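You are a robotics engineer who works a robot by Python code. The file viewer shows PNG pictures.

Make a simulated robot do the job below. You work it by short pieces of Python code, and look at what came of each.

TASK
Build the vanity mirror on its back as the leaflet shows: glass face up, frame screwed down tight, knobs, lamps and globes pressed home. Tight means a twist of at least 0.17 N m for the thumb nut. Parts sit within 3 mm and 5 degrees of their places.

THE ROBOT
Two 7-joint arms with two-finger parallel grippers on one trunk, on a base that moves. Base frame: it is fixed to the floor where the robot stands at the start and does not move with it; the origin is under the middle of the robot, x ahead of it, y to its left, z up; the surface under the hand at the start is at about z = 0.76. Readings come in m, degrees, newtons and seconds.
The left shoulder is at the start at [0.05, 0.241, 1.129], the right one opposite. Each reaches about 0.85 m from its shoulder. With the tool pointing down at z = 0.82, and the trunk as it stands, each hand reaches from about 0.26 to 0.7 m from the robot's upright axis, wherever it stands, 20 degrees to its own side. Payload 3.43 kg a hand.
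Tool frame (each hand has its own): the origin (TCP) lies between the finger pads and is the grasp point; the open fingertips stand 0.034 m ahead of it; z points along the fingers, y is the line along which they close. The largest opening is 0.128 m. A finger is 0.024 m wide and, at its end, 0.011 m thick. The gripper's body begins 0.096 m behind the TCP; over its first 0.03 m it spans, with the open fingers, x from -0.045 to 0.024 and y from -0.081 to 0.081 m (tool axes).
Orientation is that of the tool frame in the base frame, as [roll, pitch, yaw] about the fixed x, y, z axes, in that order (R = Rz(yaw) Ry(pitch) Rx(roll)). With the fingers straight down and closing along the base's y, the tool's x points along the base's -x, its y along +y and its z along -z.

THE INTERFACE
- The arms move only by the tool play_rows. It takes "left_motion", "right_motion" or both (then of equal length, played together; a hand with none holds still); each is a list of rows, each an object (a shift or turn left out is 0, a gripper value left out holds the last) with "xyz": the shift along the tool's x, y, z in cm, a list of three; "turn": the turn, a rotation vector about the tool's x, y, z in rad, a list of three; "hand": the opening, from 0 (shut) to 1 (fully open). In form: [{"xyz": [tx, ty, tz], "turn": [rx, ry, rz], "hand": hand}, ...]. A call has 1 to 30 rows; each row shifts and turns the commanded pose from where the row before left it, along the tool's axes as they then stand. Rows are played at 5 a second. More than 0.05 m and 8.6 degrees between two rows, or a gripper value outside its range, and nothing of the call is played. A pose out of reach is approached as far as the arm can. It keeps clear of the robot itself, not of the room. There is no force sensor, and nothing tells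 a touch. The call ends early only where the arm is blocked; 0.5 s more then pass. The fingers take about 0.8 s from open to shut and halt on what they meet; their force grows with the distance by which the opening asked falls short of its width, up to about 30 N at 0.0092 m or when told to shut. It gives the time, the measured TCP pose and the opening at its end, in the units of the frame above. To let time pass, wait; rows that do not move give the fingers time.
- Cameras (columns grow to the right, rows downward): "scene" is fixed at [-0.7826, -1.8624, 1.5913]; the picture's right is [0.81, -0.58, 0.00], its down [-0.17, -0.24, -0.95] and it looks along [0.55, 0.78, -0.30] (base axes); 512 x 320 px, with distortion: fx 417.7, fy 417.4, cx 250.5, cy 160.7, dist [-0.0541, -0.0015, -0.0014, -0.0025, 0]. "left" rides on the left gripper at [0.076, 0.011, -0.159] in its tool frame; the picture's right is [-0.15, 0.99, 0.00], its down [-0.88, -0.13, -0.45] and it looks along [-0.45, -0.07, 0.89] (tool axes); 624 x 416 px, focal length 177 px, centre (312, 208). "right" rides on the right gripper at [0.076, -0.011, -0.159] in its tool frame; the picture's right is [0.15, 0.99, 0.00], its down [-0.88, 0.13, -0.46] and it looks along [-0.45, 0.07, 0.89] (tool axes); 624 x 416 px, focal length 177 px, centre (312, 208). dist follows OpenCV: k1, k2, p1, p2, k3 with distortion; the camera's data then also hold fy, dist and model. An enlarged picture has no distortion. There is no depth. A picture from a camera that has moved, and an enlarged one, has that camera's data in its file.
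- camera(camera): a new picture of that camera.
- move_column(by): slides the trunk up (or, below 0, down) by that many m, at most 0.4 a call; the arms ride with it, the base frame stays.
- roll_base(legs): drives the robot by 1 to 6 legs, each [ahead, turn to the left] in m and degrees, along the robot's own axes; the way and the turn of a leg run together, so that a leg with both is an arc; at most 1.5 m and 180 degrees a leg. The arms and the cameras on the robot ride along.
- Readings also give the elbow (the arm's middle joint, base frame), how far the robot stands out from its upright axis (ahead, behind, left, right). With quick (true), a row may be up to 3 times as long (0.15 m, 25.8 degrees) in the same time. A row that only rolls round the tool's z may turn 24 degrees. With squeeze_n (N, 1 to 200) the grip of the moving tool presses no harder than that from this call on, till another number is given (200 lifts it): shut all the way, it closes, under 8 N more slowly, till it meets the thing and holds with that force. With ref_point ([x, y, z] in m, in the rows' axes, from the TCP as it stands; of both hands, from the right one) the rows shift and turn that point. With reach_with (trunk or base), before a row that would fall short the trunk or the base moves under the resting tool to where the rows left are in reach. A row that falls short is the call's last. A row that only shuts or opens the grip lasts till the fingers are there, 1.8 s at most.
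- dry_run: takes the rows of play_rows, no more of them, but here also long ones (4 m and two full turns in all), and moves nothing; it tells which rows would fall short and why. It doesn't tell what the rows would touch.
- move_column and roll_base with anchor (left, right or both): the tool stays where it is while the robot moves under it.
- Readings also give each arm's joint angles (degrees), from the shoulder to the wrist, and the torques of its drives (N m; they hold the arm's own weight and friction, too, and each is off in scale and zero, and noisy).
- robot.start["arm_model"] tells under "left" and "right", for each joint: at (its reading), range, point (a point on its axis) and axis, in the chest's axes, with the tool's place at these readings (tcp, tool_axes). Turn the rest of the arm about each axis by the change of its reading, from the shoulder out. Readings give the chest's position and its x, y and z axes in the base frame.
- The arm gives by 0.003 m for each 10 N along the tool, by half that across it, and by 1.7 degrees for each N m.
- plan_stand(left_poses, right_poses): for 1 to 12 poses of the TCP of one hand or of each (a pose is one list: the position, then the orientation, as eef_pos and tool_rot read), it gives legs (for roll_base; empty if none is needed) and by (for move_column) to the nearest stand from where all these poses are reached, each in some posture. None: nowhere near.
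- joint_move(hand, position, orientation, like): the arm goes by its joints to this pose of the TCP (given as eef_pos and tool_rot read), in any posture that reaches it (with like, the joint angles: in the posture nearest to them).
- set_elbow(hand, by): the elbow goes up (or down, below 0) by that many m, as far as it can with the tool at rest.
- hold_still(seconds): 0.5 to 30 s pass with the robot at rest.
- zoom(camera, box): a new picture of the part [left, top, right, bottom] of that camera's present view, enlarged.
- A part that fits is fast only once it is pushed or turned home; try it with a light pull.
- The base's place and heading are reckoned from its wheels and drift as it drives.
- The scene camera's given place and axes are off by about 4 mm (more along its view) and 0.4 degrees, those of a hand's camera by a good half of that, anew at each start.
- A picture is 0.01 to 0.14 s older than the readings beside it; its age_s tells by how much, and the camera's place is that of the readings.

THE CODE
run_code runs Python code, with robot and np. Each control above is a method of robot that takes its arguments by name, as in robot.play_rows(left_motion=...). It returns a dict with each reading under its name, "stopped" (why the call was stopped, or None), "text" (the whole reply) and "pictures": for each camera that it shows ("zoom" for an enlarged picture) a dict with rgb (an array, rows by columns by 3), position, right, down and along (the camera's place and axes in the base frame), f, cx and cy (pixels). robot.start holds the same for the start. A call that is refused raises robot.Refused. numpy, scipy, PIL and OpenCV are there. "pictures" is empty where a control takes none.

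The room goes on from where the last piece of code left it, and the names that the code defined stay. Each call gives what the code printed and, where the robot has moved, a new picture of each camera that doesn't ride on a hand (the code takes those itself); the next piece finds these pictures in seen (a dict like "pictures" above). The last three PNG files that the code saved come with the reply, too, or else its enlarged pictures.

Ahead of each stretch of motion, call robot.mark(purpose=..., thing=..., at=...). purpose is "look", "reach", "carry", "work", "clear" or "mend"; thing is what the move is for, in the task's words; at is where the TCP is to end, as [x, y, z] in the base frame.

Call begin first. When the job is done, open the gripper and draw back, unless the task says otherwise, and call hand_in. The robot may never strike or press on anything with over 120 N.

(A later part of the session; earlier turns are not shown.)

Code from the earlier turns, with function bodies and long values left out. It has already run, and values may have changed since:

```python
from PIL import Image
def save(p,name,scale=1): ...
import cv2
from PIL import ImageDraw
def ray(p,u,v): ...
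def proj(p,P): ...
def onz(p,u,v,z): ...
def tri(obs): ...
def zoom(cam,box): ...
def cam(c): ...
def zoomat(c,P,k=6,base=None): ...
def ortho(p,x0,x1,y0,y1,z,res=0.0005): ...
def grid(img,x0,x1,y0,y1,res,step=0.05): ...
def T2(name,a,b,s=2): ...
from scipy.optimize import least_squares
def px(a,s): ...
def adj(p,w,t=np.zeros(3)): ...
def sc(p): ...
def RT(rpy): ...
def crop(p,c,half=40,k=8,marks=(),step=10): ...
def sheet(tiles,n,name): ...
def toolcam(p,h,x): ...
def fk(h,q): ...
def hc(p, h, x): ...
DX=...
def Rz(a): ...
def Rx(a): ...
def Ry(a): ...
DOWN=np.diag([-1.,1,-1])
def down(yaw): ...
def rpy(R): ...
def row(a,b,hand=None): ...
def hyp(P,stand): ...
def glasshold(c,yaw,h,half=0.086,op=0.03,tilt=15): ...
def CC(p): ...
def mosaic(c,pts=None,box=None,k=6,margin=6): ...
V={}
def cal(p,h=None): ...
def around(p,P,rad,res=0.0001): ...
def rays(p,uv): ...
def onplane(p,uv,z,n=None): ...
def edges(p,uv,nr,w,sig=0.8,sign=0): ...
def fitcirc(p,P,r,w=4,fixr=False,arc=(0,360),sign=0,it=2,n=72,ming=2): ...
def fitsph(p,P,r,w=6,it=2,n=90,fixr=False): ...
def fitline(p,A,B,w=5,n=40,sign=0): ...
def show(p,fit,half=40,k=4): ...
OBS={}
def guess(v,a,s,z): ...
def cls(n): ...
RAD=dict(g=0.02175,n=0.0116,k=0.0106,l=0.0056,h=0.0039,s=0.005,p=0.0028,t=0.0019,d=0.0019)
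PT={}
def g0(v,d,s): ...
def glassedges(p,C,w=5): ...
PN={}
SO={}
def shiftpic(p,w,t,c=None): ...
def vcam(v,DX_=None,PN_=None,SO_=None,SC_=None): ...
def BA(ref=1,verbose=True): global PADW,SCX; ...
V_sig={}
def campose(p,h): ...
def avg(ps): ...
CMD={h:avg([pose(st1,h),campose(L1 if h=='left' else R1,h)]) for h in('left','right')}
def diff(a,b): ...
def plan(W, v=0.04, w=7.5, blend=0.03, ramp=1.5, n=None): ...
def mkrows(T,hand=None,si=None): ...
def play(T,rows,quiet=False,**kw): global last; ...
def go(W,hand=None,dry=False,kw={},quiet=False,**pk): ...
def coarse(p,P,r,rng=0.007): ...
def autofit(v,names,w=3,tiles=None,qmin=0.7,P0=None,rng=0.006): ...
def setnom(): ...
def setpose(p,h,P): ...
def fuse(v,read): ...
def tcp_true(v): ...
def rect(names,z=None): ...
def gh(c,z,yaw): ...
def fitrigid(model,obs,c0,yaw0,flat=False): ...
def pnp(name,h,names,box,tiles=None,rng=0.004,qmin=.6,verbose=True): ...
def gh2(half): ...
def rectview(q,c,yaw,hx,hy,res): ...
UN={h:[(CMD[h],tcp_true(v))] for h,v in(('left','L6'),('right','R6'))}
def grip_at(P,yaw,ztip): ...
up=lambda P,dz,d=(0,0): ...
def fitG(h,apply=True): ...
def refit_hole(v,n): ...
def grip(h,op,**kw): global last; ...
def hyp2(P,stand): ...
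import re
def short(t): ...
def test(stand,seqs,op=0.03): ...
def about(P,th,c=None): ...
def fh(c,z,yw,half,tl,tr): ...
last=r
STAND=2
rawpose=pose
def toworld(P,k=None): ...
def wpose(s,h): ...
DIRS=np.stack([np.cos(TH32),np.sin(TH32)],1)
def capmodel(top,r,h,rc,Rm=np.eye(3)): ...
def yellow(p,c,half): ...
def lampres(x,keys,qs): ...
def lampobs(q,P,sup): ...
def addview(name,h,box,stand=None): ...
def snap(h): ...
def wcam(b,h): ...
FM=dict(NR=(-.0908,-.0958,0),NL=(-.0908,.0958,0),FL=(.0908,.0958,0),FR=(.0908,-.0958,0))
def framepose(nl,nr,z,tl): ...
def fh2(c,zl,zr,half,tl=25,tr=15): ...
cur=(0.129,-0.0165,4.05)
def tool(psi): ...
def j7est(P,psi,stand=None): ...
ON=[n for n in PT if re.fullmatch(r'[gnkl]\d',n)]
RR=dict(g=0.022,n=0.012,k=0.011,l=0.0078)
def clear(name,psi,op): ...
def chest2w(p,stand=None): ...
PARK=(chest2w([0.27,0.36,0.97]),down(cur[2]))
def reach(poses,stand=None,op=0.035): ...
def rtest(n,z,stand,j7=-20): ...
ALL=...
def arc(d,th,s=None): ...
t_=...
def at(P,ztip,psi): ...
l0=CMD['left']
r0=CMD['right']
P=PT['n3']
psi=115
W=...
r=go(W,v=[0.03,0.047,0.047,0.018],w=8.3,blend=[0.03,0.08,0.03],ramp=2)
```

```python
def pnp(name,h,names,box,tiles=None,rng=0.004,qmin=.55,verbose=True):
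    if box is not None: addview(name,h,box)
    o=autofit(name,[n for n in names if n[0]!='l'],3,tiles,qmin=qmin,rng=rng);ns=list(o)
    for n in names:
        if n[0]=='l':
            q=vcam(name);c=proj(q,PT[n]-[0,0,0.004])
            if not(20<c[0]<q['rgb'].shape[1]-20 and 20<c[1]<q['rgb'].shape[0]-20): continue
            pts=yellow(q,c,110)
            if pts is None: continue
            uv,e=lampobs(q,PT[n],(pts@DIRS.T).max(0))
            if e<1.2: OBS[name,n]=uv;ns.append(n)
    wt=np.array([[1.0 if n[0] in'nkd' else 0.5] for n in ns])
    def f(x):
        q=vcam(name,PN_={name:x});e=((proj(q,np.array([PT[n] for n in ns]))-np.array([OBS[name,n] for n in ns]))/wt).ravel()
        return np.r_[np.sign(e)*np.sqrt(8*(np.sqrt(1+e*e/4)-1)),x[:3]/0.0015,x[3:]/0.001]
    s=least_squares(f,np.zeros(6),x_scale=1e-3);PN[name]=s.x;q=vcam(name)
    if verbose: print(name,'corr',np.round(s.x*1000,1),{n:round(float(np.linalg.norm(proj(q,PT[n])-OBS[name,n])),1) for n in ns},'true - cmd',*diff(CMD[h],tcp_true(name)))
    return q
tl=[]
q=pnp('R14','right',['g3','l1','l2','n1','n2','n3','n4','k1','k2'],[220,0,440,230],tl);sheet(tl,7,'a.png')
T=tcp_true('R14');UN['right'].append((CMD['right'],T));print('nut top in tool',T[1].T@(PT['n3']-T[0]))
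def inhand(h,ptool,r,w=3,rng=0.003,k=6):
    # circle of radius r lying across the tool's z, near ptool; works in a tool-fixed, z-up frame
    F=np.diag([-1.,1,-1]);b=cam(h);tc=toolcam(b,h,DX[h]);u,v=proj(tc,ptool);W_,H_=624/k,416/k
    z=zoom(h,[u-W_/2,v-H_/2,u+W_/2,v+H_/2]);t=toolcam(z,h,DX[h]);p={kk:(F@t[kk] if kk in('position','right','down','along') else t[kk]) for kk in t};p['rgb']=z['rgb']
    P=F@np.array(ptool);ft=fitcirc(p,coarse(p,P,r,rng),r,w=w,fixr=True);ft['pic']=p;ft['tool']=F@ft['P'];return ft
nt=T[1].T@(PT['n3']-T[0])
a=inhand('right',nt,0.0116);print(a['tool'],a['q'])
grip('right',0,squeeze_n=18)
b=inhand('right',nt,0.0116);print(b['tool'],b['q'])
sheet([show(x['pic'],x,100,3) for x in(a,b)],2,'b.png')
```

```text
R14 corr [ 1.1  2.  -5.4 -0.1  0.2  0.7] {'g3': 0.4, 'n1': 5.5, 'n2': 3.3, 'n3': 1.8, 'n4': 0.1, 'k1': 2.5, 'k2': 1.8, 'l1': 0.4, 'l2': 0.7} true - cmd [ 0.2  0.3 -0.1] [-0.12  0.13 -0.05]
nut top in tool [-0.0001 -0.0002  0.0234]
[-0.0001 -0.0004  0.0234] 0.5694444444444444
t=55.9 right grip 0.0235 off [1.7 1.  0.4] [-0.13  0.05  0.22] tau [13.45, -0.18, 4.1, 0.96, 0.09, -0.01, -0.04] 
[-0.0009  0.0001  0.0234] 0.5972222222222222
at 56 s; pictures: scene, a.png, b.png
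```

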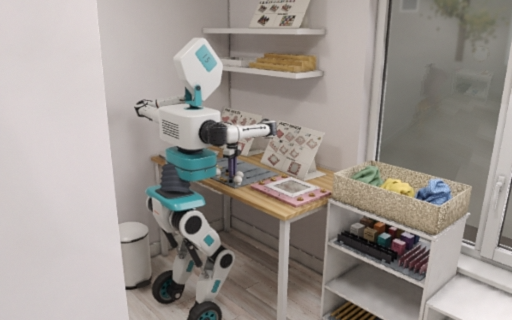

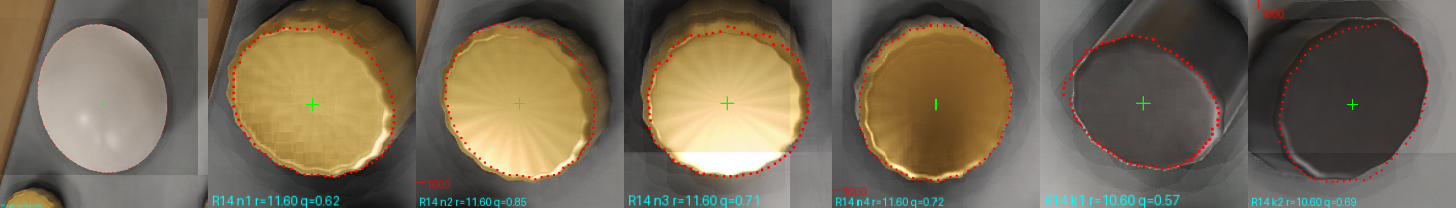

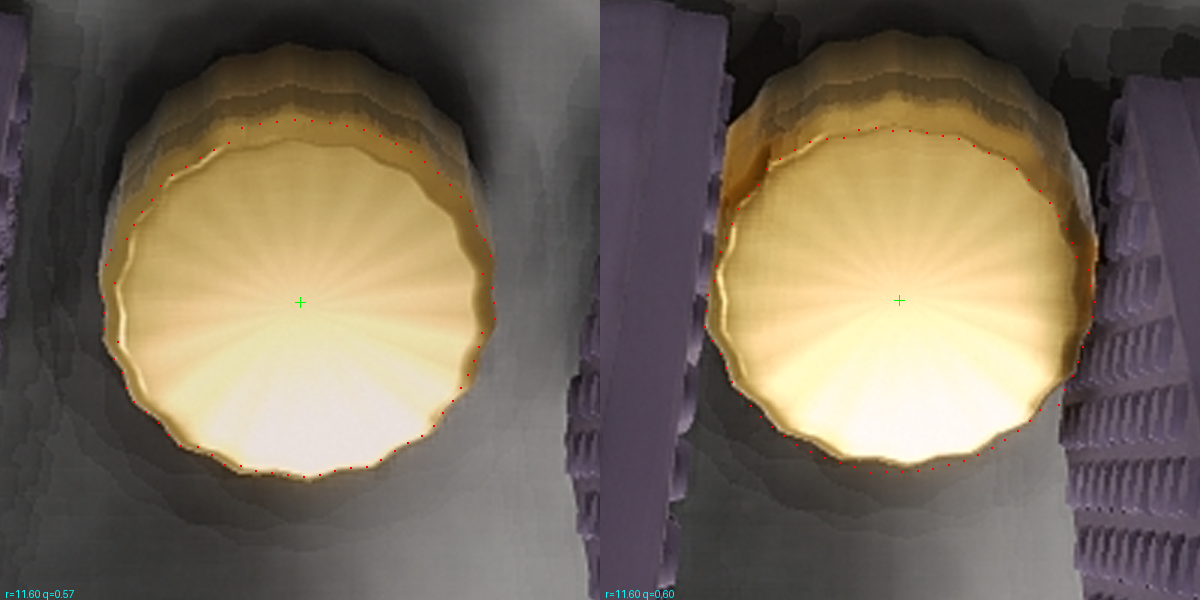

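```python
from scipy.spatial import ConvexHull
def cylpts(top,r,h,c,Rm=np.eye(3),n=72):
    t=np.linspace(0,2*np.pi,n,endpoint=False)
    return np.array(top)+np.concatenate([np.stack([a*np.cos(t),a*np.sin(t),0*t+b],1) for a,b in((r-c,0),(r,-c),(r,-h+c*0.5),(r-c*0.5,-h))])@Rm.T
def outline(p,pts,n=90):
    uv=proj(p,pts);hv=uv[ConvexHull(uv).vertices];hv=np.vstack([hv,hv[:1]]);s=np.r_[0,np.cumsum(np.linalg.norm(np.diff(hv,axis=0),axis=1))]
    f=lambda t:np.stack([np.interp(t%s[-1],s,hv[:,i]) for i in(0,1)],1);t=np.linspace(0,s[-1],n,endpoint=False);o=f(t);d=f(t+s[-1]/100)-f(t-s[-1]/100);d/=np.linalg.norm(d,axis=1,keepdims=True)
    nr=np.stack([d[:,1],-d[:,0]],1);nr*=np.sign(((o-o.mean(0))*nr).sum(1))[:,None];return o,nr
def feat(p,kind):
    im=p['rgb'].astype(np.float32)
    if kind=='gold': f=np.clip((im[...,0]-im[...,2])/(im[...,0]+12),0,0.32)*700
    elif kind=='yellow': f=np.clip(((im[...,0]+im[...,1])/2-im[...,2])/(im[...,0]+30),0.1,0.55)*450
    else: return p
    return dict(p,rgb=np.repeat(f[...,None],3,-1).astype(np.float32))
def siledges(p,pts,w,kind=None):
    o,nr=outline(p,pts);u0,v0=np.maximum(o.min(0)-w-12,0).astype(int);u1,v1=(o.max(0)+w+12).astype(int)
    pp=feat(dict(rgb=p['rgb'][v0:v1,u0:u1]),kind);E,g=edges(pp,o-[u0,v0],nr,w,sign=-1 if kind else 0);m=g>(4 if kind else 1.5);return E[m]+[u0,v0],nr[m]
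def silres(p,pts,E,nr): return (proj(p,pts)@nr.T).max(0)-(E*nr).sum(1)
def fitclass(items,x0,kind,ws=(6,3)):
    names=sorted({n for v,n in items});x=np.r_[x0,np.concatenate([PT[n][:2] for n in names])];qs={v:vcam(v) for v,n in items}
    mod=lambda x,n:cylpts(np.r_[x[4+2*names.index(n):6+2*names.index(n)],x[0]],*x[1:4])
    for w in ws:
        ED={k:siledges(qs[k[0]],mod(x,k[1]),w,kind) for k in items}
        s=least_squares(lambda x:np.r_[np.concatenate([silres(qs[v],mod(x,n),*ED[v,n]) for v,n in items]),(x[3]-x0[3])/0.0001],x,loss='cauchy',f_scale=1,x_scale=1e-3);x=s.x
    print(x[:4],{n:np.round((x[4+2*i:6+2*i]-PT[n][:2])*1000,2) for i,n in enumerate(names)},{k:round(float(np.median(np.abs(silres(qs[k[0]],mod(x,k[1]),*ED[k])))),1) for k in items})
    return x,names,ED,qs,mod
for n in('n1','n2','n3','n4','k1','k2'): OBS.pop(('R14',n),None)
PN['R14']=np.zeros(6);q=pnp('R14','right',['g3','g4','l1','l2'],None)
items=[(v,n) for v in('L1','R1','R14') for n in('n1','n2','n3','n4')]+[('L2','n3'),('L2','n4'),('L7','n4'),('R2','n4')]
xn,nn,ED,qs,mod=fitclass(items,[0.7812,0.0118,0.013,0.0008],'gold')
tl=[cv2.resize(show(qs[v],dict(uv=proj(qs[v],np.r_[PT[n][:2],0.775]),E=np.vstack([ED[v,n][0]]),r=0,q=0,n=v+n),110,2),(208,208),interpolation=cv2.INTER_AREA) for v,n in items]
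items=[(v,n) for v in('L1','R1','R14') for n in('k1','k2')]+[('L2','k2'),('L7','k2'),('R2','k2'),('L10','k2')]
xk,kn,ED,qs,mod=fitclass(items,[0.7843,0.0108,0.016,0.0006],None,(4,2.5))
tl+=[cv2.resize(show(qs[v],dict(uv=proj(qs[v],np.r_[PT[n][:2],0.775]),E=np.vstack([ED[v,n][0]]),r=0,q=0,n=v+n),110,2),(208,208),interpolation=cv2.INTER_AREA) for v,n in items]
sheet(tl,8,'a.png')
```

```text
R14 corr [ 0.6  1.4 -5.7 -0.2  0.3  0.8] {'g3': 0.3, 'g4': 0.4, 'l1': 0.5, 'l2': 0.4} true - cmd [0.2 0.3 0. ] [-0.15  0.1  -0.07]
[0.7815 0.012  0.0135 0.0004] {'n1': array([ 0.1 , -0.49]), 'n2': array([-0.18, -0.23]), 'n3': array([-0.26, -0.28]), 'n4': array([ 0.11, -0.21])} {('L1', 'n1'): 0.5, ('L1', 'n2'): 0.6, ('L1', 'n3'): 0.7, ('L1', 'n4'): 0.7, ('R1', 'n1'): 0.5, ('R1', 'n2'): 0.3, ('R1', 'n3'): 0.3, ('R1', 'n4'): 0.2, ('R14', 'n1'): 0.7, ('R14', 'n2'): 0.6, ('R14', 'n3'): 0.7, ('R14', 'n4'): 0.7, ('L2', 'n3'): 0.5, ('L2', 'n4'): 0.9, ('L7', 'n4'): 0.3, ('R2', 'n4'): 0.3}
[0.7844 0.0108 0.0168 0.0006] {'k1': array([ 0.05, -0.12]), 'k2': array([-0.13, -0.01])} {('L1', 'k1'): 0.6, ('L1', 'k2'): 0.4, ('R1', 'k1'): 0.3, ('R1', 'k2'): 0.3, ('R14', 'k1'): 0.7, ('R14', 'k2'): 0.7, ('L2', 'k2'): 0.6, ('L7', 'k2'): 1.0, ('R2', 'k2'): 0.4, ('L10', 'k2'): 0.6}
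at 56 s; pictures: a.png
```

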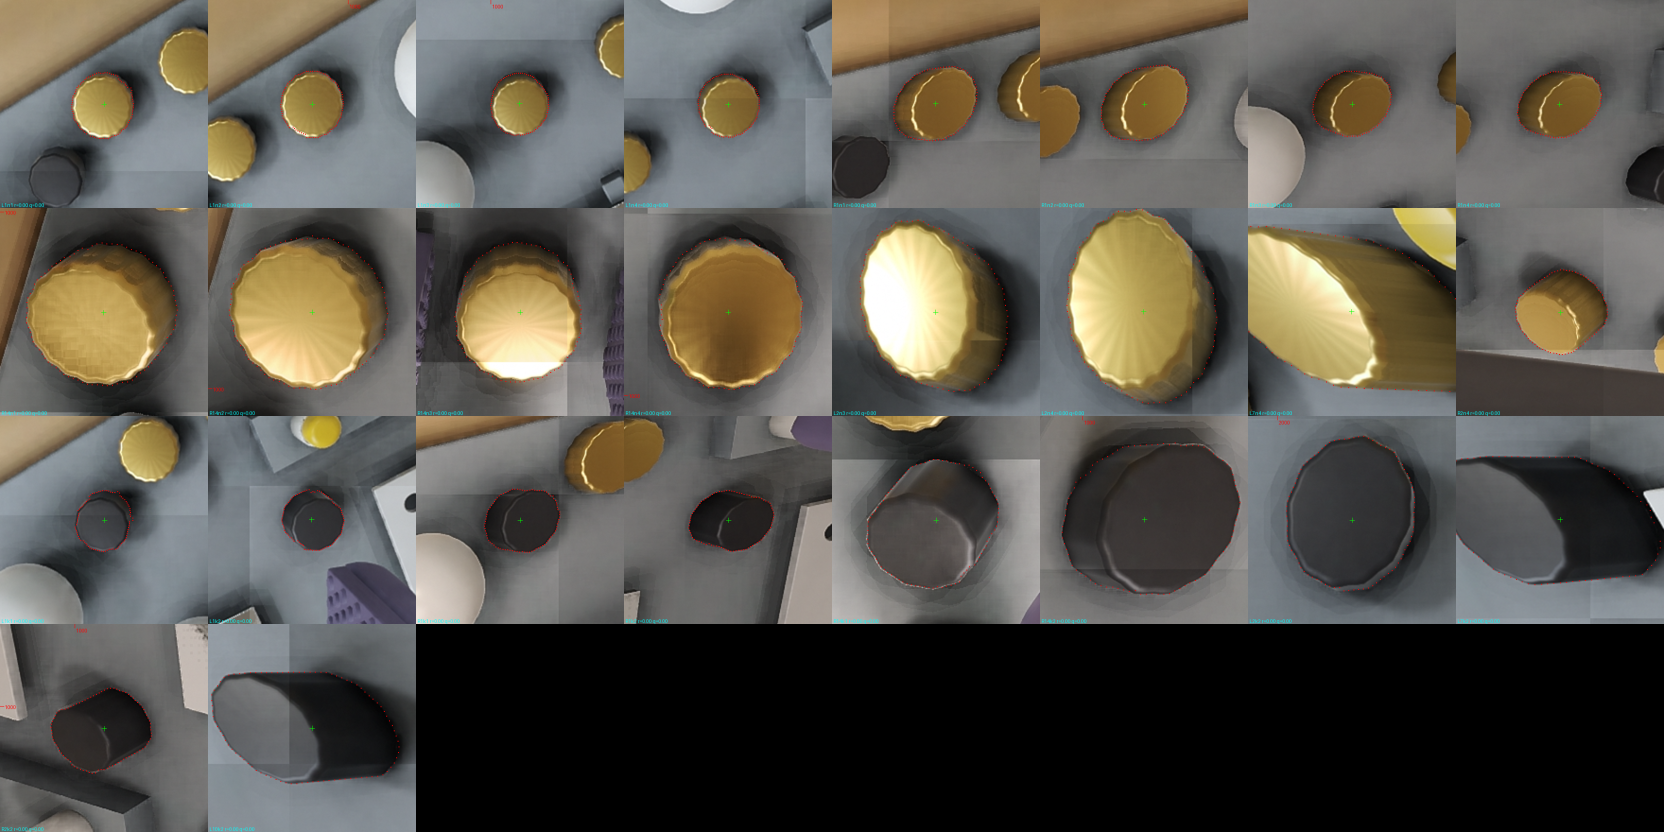

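```python
for i,n in enumerate(nn): PT[n]=np.r_[xn[4+2*i:6+2*i],xn[0]]
for i,n in enumerate(kn): PT[n]=np.r_[xk[4+2*i:6+2*i],xk[0]]
NUT=(0.012,0.0135,0.0005);KNOB=(0.0108,0.0165,0.0006)
FLIP=np.diag([-1.,1,-1])
def toolpic(h,ptool,k=6):
    b=cam(h);u,v=proj(toolcam(b,h,DX[h]),ptool);W_,H_=624/k,416/k
    z=zoom(h,[u-W_/2,v-H_/2,u+W_/2,v+H_/2]);t=toolcam(z,h,DX[h]);p={kk:(FLIP@t[kk] if kk in('position','right','down','along') else t[kk]) for kk in t};p['rgb']=z['rgb'];return p
def fitsil(p,P,model,kind,ws=(10,5,3),freez=False):
    P=np.array(P,float)
    for w in ws:
        E,nr=siledges(p,model(P),w,kind)
        s=least_squares(lambda x:np.r_[silres(p,model(x),E,nr),(x[2]-P[2])/(0.003 if freez else 1e-6)],P,loss='cauchy',f_scale=1.5 if w>4 else 1,x_scale=1e-3);P=s.x
    return dict(P=P,uv=proj(p,model(P).mean(0)),E=E,r=0,q=float(np.mean(np.abs(s.fun)<1.5)),pic=p)
def held(h,ptool,model,kind,**k):
    p=toolpic(h,np.array(ptool)+[0,0,0.005]);ft=fitsil(p,FLIP@np.array(ptool),model,kind,**k);ft['tool']=FLIP@ft['P'];print('in hand',np.round(ft['tool']*1000,2),'q %.2f'%ft['q']);return ft
nutm=lambda P:cylpts(P,*NUT)
T=tcp_true('R14');nt=T[1].T@(PT['n3']-T[0]);print(nt)
a=held('right',nt,nutm,'gold');nt=a['tool'];ON.remove('n3')
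def over(target,psi,ptool):   # TCP pose that puts the tool-fixed point on the target
    R=tool(psi);return np.array(target)-R@np.array(ptool),R
nb=nt+[0,0,0.0135];S=PT['tNL'];psi2=230
c0=CMD['right']
W={'right':[up(c0,0.03),(c0[0]+[0.005,-0.02,0.068],tool(psi+12)),over(S+[0,0,0.035],psi2-8,nb),over(S+[0,0,0.004],psi2,nb)]}
robot.mark(purpose='carry',thing='thumb nut',at=[float(v) for v in over(S,psi2,nb)[0]])
r=go(W,v=[0.02,0.035,0.045,0.015],w=8.4,blend=[0.01,0.03,0.02],ramp=1.5)
if r:
    Ra=snap('right');save(Ra,'r.png',2)
    b=held('right',nt,nutm,'gold');sheet([show(x['pic'],x,110,3) for x in(a,b)],2,'a.png')
    save(zoomat('scene',S,14),'b.png',2.5)
```

```text
[-0.0003 -0.0006  0.023 ]
in hand [-0.33 -0.06 23.01] q 0.67
t=59.8 right 18 rows; at [ 0.522  -0.2093  0.8346] off [ 0.9 -3.  -1.6] [-0.08  0.06 -0.08] op 0.0234 q [91.0, 53.1, -102.2, 119.9, -95.1, 80.1, -158.7] tau [12.04, -0.3, 3.78, 1.51, -0.03, -0.03, 0.11]
{"right joints allow a turn about the tool's z of": [330.0, -10.0]}
right cam off [ 1.4 -0.6 -0.6] [-0.08  0.26 -0.24]
in hand [-0.19  0.06 23.01] q 0.76
at 60 s; pictures: scene, r.png, a.png, b.png
```

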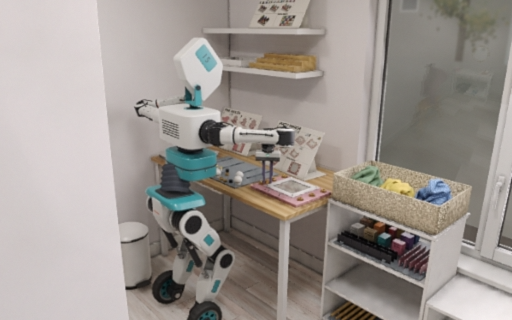

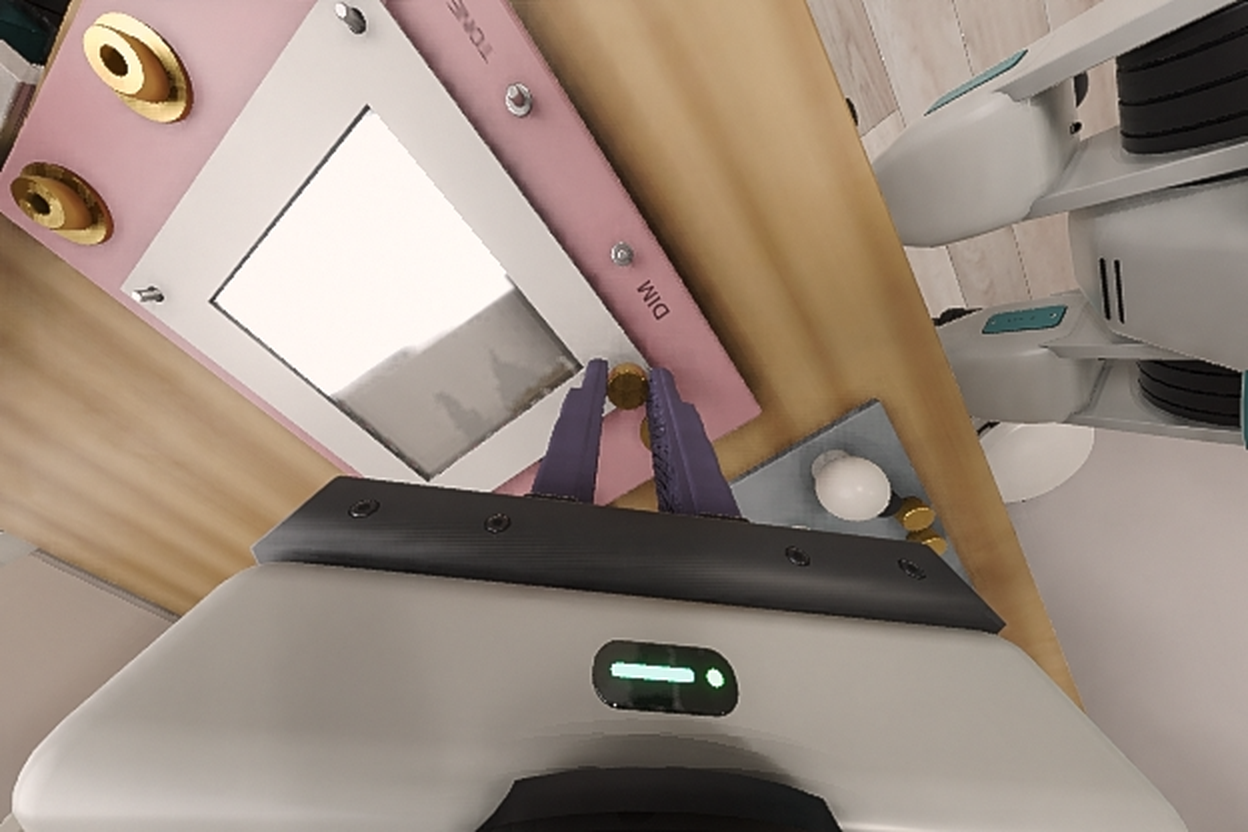

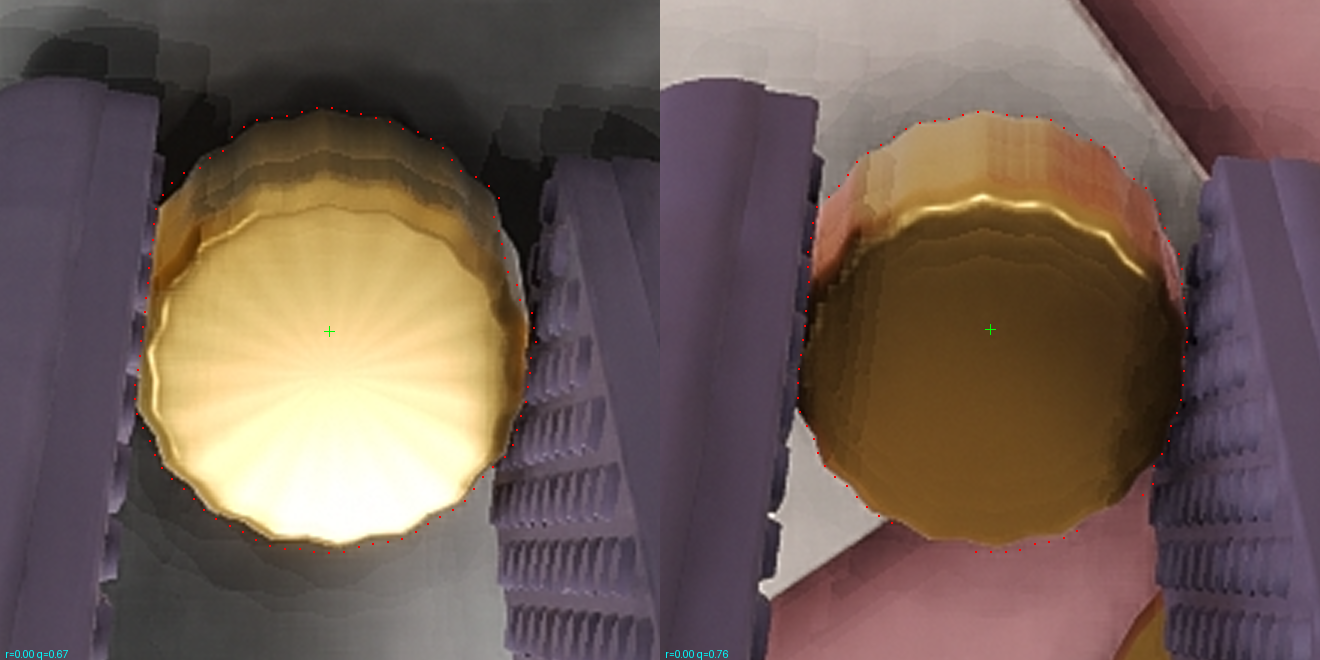

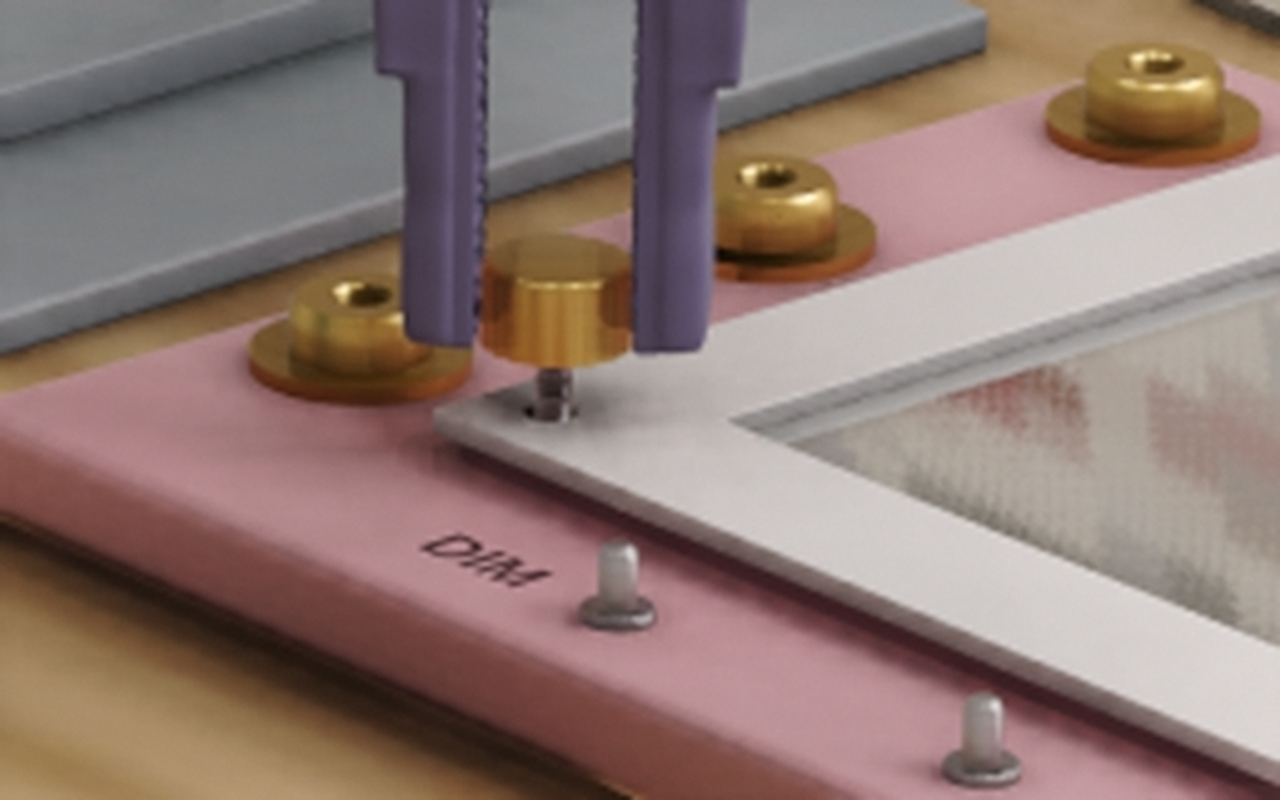

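```python
def addsparse(name,h,pts):
    b=cam(h);q=wcam(b,h);k=6;H,W_=416,624;w,hh=W_/k,H/k;out=None;boxes=[]
    for P,rad in pts:
        if (P-q['position'])@q['along']<0.02: continue
        u,v=proj(q,P);m=min(30,2+(rad+0.005)*177*1.3/((P-q['position'])@q['along']))
        if not(2<u<W_-2 and 2<v<H-2): continue
        if any(l+m<=u<=l+w-m and t+m<=v<=t+hh-m for l,t in boxes): continue
        boxes.append((min(max(u-w/2,0),W_-w),min(max(v-hh/2,0),H-hh)))
    for l,t in boxes[::-1]:
        z=zoom(h,[l,t,l+w,t+hh])
        if out is None:
            out={kk:z[kk] for kk in z if kk!='rgb'};out['cx']=round(b['cx']*k+(z['cx']%1),3);out['cy']=round(b['cy']*k+(z['cy']%1),3);out['rgb']=np.zeros((H*k,W_*k,3),np.uint8)
        dx,dy=out['cx']-z['cx'],out['cy']-z['cy'];ix,iy=int(np.floor(dx)),int(np.floor(dy))
        im=cv2.warpAffine(z['rgb'],np.array([[1,0,dx-ix],[0,1,dy-iy]]),(W_,H),flags=cv2.INTER_CUBIC,borderMode=cv2.BORDER_REPLICATE)
        x0,y0=max(ix,0),max(iy,0);x1,y1=min(ix+W_,W_*k),min(iy+H,H*k);out['rgb'][y0:y1,x0:x1]=im[y0-iy:y1-iy,x0-ix:x1-ix]
    out.update(cam=h,h=h,stand=STAND,pose=name,cmd=CMD[h],op=last[h+'_opening']);V[name]=out;fuse(name,rawpose(last,h));V_sig[name]=(0.0012,0.0007)
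def visible(h,P,op=None):
    # inside the picture and not behind the gripper's body or fingers
    p,R=CMD[h];t=R.T@(np.array(P)-p);c=toolcam(dict(f=177.1,cx=312,cy=208),h,DX[h]);d=t-c['position']
    if d@c['along']<0.03: return False
    u,v=proj(c,t)
    if not(8<u<616 and 8<v<408): return False
    op=last[h+'_opening'] if op is None else op
    for z in np.linspace(-0.13,min(0.034,t[2]),60):
        x,y,_=c['position']+d*(z-c['position'][2])/d[2]
        if z<-0.093 and -0.05<x<0.028 and abs(y)<0.088: return False
        if z>=-0.096 and abs(x)<0.019 and op/2-0.005<abs(y)<op/2+0.024: return False
    return True
NV=[20]
def locate(names,h='right',tiles=None,learn=True):
    NV[0]+=1;name='%s%d'%(h[0].upper(),NV[0]);ns=[n for n in names if visible(h,PT[n])]
    addsparse(name,h,[(PT[n],RAD[cls(n)]) for n in ns]);pnp(name,h,ns,None,tiles);T=tcp_true(name)
    if learn: UN[h].append((CMD[h],T))
    return T
SOCK=['sNL','sML','sFL','sNR','sMR','sFR'];STUD=['tNL','tNR','tFL','tFR'];SHAFT=['dim','tone']
tl=[];T=locate(SOCK+['tNR','tFL','tFR']+SHAFT+['g1','g2'],tiles=tl);sheet(tl,8,'a.png')
nt=b['tool'];nb=nt+[0,0,0.0135]
print('nut bottom - stud top',np.round((T[0]+T[1]@nb-S)*1000,2))
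```

```text
R21 corr [-0.3 -0.4 -1.9 -1.2  1.4  1.1] {'sMR': 1.1, 'sFR': 1.1, 'tFR': 0.6, 'dim': 1.0, 'tone': 1.3, 'g1': 0.5} true - cmd [ 0.1 -0.5 -0. ] [-0.09  0.14 -0.27]
nut bottom - stud top [-0.13 -0.59  3.99]
at 60 s; pictures: a.png
```

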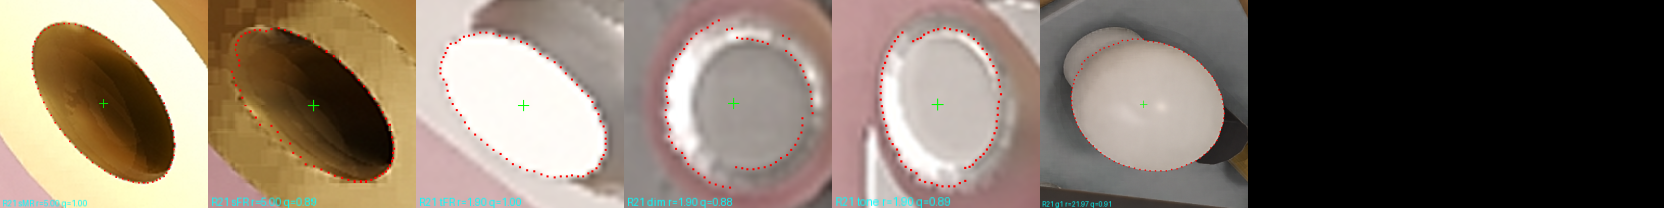

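```python
def shift(P,d): return P[0]+np.array(d,float),P[1]
c0=CMD['right'];e=np.array([0.0001,0.0006,0])
r=go({'right':[shift(c0,e+[0,0,-0.002]),shift(c0,e+[0,0,-0.007])]},v=0.003,blend=0.0005,ramp=1)
def sceneview(P,k=14): return sc(zoomat('scene',P,k))
def nutheight(S,tiles=None,z0=0.80):
    q=sceneview(S);ft=fitsil(q,np.r_[S[:2],z0],nutm,'gold',ws=(6,3),freez=True);return ft
T=locate(SOCK+['tNR','tFL','tFR']+['g1'],learn=False)
b=held('right',nt,nutm,'gold',freez=True)
print('nut bottom - stud top',np.round((T[0]+T[1]@nb-S)*1000,2))
save(zoomat('scene',S,14),'b.png',2.5)
```

```text
t=60.9 right 4 rows; at [ 0.5215 -0.2071  0.8287] off [ 0.3 -1.4 -0.5] [-0.15  0.13  0.22] op 0.0234 q [90.3, 52.9, -102.6, 119.8, -96.0, 79.3, -158.8] tau [11.17, -0.47, 3.58, 0.64, 0.01, -0.01, 0.03]
{"right joints allow a turn about the tool's z of": [330.0, -10.0]}
R22 corr [ 0.9  1.2 -1.1 -0.4  0.5  0.9] {'sMR': 0.1, 'tFR': 0.1, 'g1': 0.1} true - cmd [-0.1 -0.4  0.5] [-0.06  0.14  0.19]
in hand [ 0.14  0.02 22.39] q 0.84
nut bottom - stud top [-0.29  0.09 -2.53]
at 61 s; pictures: scene, b.png
```

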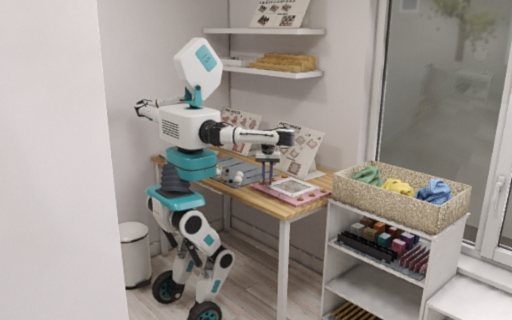

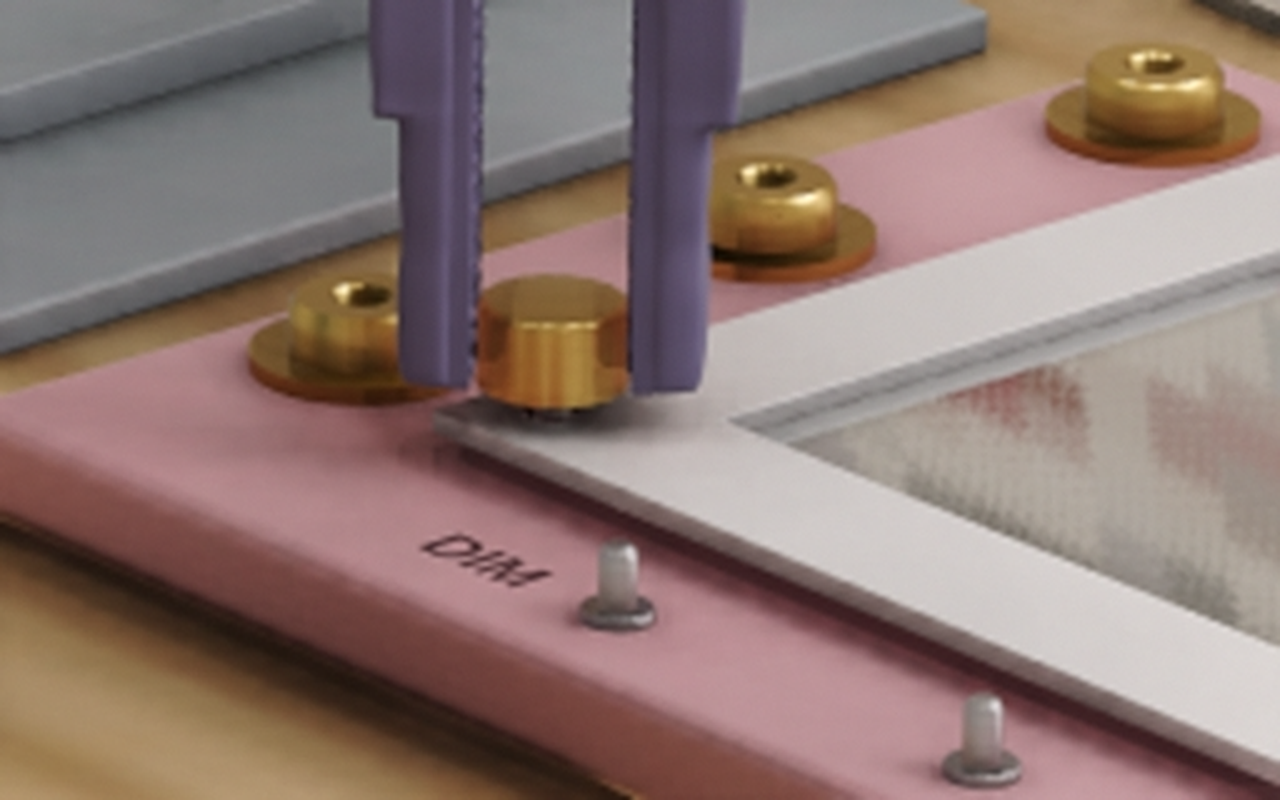

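```python
def rolls(h,deg,step=23.9):
    n=int(np.ceil(abs(deg)/step+0.5));w=np.ones(n);w[0]=w[-1]=0.75
    if n<3:w[:]=1
    a=np.cumsum(w/w.sum()*deg);p,R=CMD[h]
    return [(p,R@Rz(x)) for x in a]
def seqplay(h,poses,hand=None,quiet=False,**kw):
    ps=[CMD[h]]+poses;rs=[]
    for a,b_ in zip(ps,ps[1:]):
        r_=row(a,b_)
        if np.linalg.norm(r_['xyz'])<1e-7: del r_['xyz']
        r_['turn']=[0.0 if abs(v)<1e-9 else v for v in r_['turn']]
        rs.append(r_)
    for i,op in(hand or {}).items(): rs[i]['hand']=float(np.clip(op/0.128,0,1))
    return play({h:poses},{h+'_motion':rs},quiet,**kw)
def stroke(h,deg,press,dxy=(0,0)):
    p,R=CMD[h];first=(p+[dxy[0],dxy[1],-press],R@Rz(8));sv=CMD[h];CMD[h]=first;rest=rolls(h,deg-8);CMD[h]=sv
    return seqplay(h,[first]+rest)
robot.mark(purpose='work',thing='thumb nut',at=[float(v) for v in CMD['right'][0]-[0,0,0.005]])
r=stroke('right',325,0.002)
T=locate(SOCK+['tNR','tFL','tFR']+['g1','g2'],learn=False)
b=held('right',nt,nutm,'gold',freez=True)
print('nut bottom - stud top',np.round((T[0]+T[1]@nb-S)*1000,2))
save(zoomat('scene',S,14),'b.png',2.5)
```

```text
t=64.2 right 15 rows; at [ 0.5222 -0.2065  0.827 ] off [ 1.  -0.8 -0.2] [ 0.1  -0.01  0.02] op 0.0234 q [82.2, 53.8, -93.0, 119.9, -98.6, 84.2, 165.6] tau [10.37, 0.43, 3.65, 1.23, 0.05, 0.08, -0.07]
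{"right joints allow a turn about the tool's z of": [0.0, -340.0]}
R23 corr [-0.4 -1.1  3.7 -1.3  1.1 -0.9] {'sNL': 0.3, 'sML': 0.4, 'tFL': 0.7} true - cmd [ 0.  -0.4 -0.5] [ 0.12 -0.07  0.19]
in hand [ 0.33 -0.13 21.47] q 0.76
nut bottom - stud top [-0.11  0.31 -5.55]
at 64 s; pictures: scene, b.png
```

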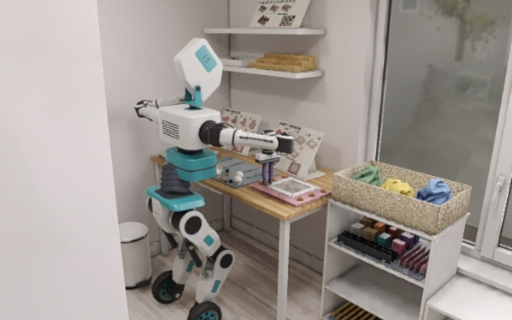

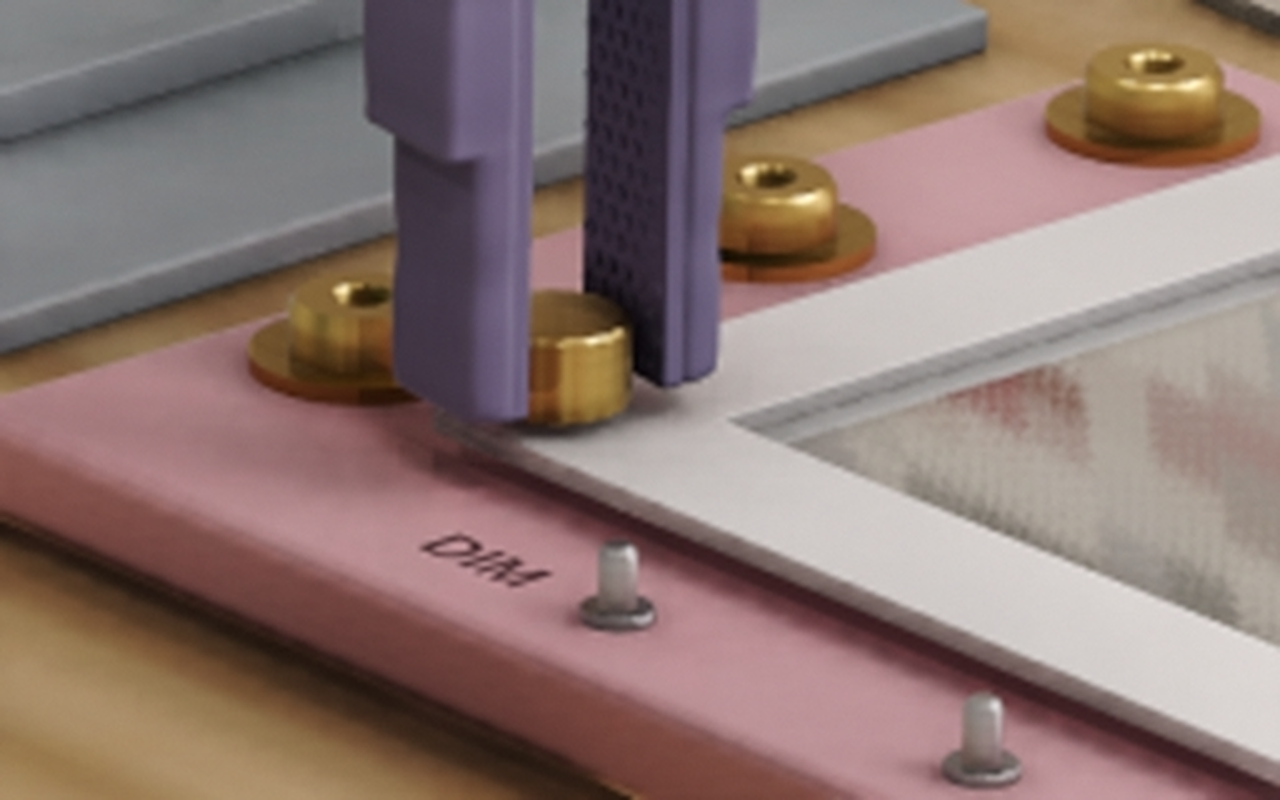

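```python
def regrip(h,deg,op=0.032,sq=18,dz=0):
    c=CMD[h];ps=[c]+rolls(h,-deg)
    if dz: ps.append(shift(ps[-1],[0,0,dz]))
    ps.append(ps[-1])
    return seqplay(h,ps,hand={0:op,len(ps)-1:0},squeeze_n=sq)
r=regrip('right',330)
r=stroke('right',330,0.0025)
T=locate(SOCK+['tNR','tFL','tFR']+['g1','g2'],learn=False)
print('nut bottom - stud top',np.round((T[0]+T[1]@nb-S)*1000,2))
save(zoomat('scene',S,14),'b.png',2.5)
```

```text
t=69.2 right 17 rows; at [ 0.5235 -0.2073  0.8265] off [ 2.3 -1.6 -0.7] [0.06 0.08 0.32] op 0.0231 q [91.4, 52.8, -104.1, 119.7, -95.7, 78.3, -163.9] tau [11.92, -0.54, 3.66, 1.24, 0.26, -0.01, -0.13]
{"right joints allow a turn about the tool's z of": [330.0, -10.0]}
t=72.7 right 15 rows; at [ 0.5233 -0.2068  0.8264] off [ 2.1 -1.1  1.7] [-0.11 -0.09  0.12] op 0.0231 q [81.5, 53.5, -92.6, 119.8, -99.2, 84.4, 165.7] tau [10.34, 0.78, 3.28, 1.18, -0.01, -0.23, 0.03]
{"right joints allow a turn about the tool's z of": [0.0, -340.0]}
low R24 sNL 0.5
R24 corr [-1.1 -4.2  4.5 -1.7 -0.6  4.3] {'sML': 10.3, 'tFL': 2.9} true - cmd [ 0.1 -2.6  5.4] [-0.16 -0.27  0.29]
nut bottom - stud top [ 0.1  -2.15 -2.1 ]
at 73 s; pictures: scene, b.png
```

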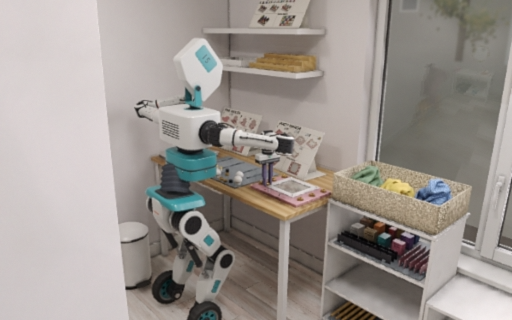

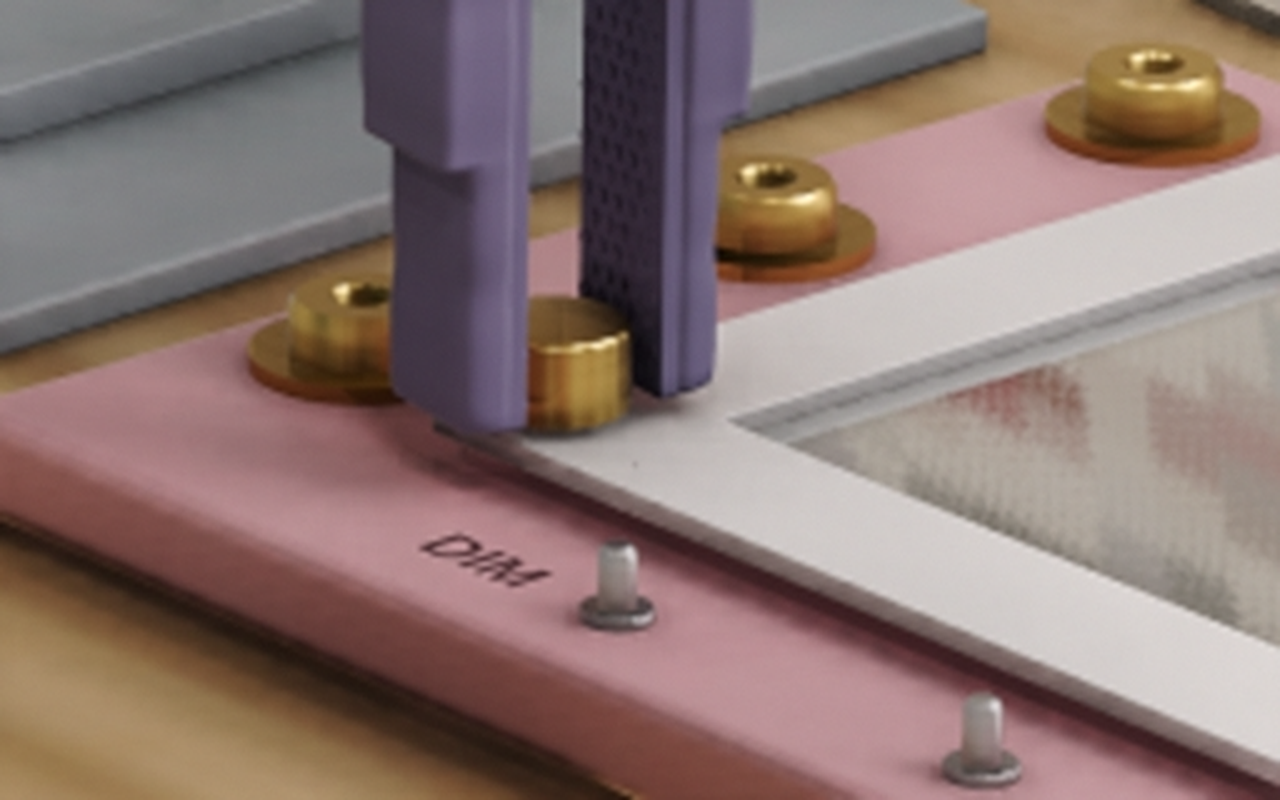

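```python
def locate(names,h='right',tiles=None,learn=True,rng=0.0025):
    NV[0]+=1;name='%s%d'%(h[0].upper(),NV[0]);ns=[n for n in names if visible(h,PT[n])]
    addsparse(name,h,[(PT[n],RAD[cls(n)]) for n in ns])
    # start the search from the commanded pose, which is steadier than the readings
    p=V[name];rd=toworld(p['tcp']);pr=avg([CMD[h],CMD[h],rd]);x=SO.get(STAND,np.zeros(3));R=Rz(-np.degrees(x[2]));c=np.array([0.13,0,0])
    p['tcp']=(R@(pr[0]-c-[x[0],x[1],0])+c,R@pr[1]);setpose(p,h,p['tcp'])
    pnp(name,h,ns,None,tiles,rng=rng);T=tcp_true(name)
    if learn: UN[h].append((CMD[h],T))
    return T
for k in[k for k in OBS if k[0]=='R24']: del OBS[k]
tl=[];T=locate(SOCK+['tNR','tFL','tFR']+['g1','g2'],learn=False,tiles=tl);sheet(tl,6,'a.png')
q=vcam('R%d'%NV[0])
p=toolpic('right',nb);zz=dict(q,rgb=p['rgb'],f=p['f'],cx=p['cx'],cy=p['cy'])
def nutz(pic,S,z0,kind='gold'):
    z=z0
    for w in(8,4,3):
        E,nr=siledges(pic,nutm(np.r_[S[:2],z]),w,kind);z=least_squares(lambda x:silres(pic,nutm(np.r_[S[:2],x]),E,nr),[z],loss='cauchy',x_scale=1e-3).x[0]
    return z
print('nut bottom z (hand cam)',nutz(zz,S,0.803)-0.0135)
qs_=sceneview(S,16)
def overlay(pic,sets,k=3,cols=((255,0,0),(0,255,0),(0,0,255))):
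    im=Image.fromarray(pic['rgb']).resize((pic['rgb'].shape[1]*k,pic['rgb'].shape[0]*k),Image.BICUBIC);d=ImageDraw.Draw(im)
    for pts,c in zip(sets,cols):
        for u,v in outline(pic,pts,60)[0]: x,y=(u+.5)*k-.5,(v+.5)*k-.5;d.rectangle([x-.5,y-.5,x+.5,y+.5],fill=c)
    return im
overlay(qs_,[nutm(np.r_[S[:2],0.7873+0.0135]),cylpts(PT['sNL'],0.0115,0.009,0.001),cylpts(PT['dim'],0.0025,0.009,0.001)]).save('b.png')
```

```text
R25 corr [ 0.3 -0.2  1.4 -0.3  0.6  0. ] {'sNL': 0.3, 'sML': 0.3, 'tFL': 0.2} true - cmd [ 0.1 -0.   0.5] [-0.02 -0.02  0.09]
nut bottom z (hand cam) 0.7893954839553802
at 73 s; pictures: a.png, b.png
```

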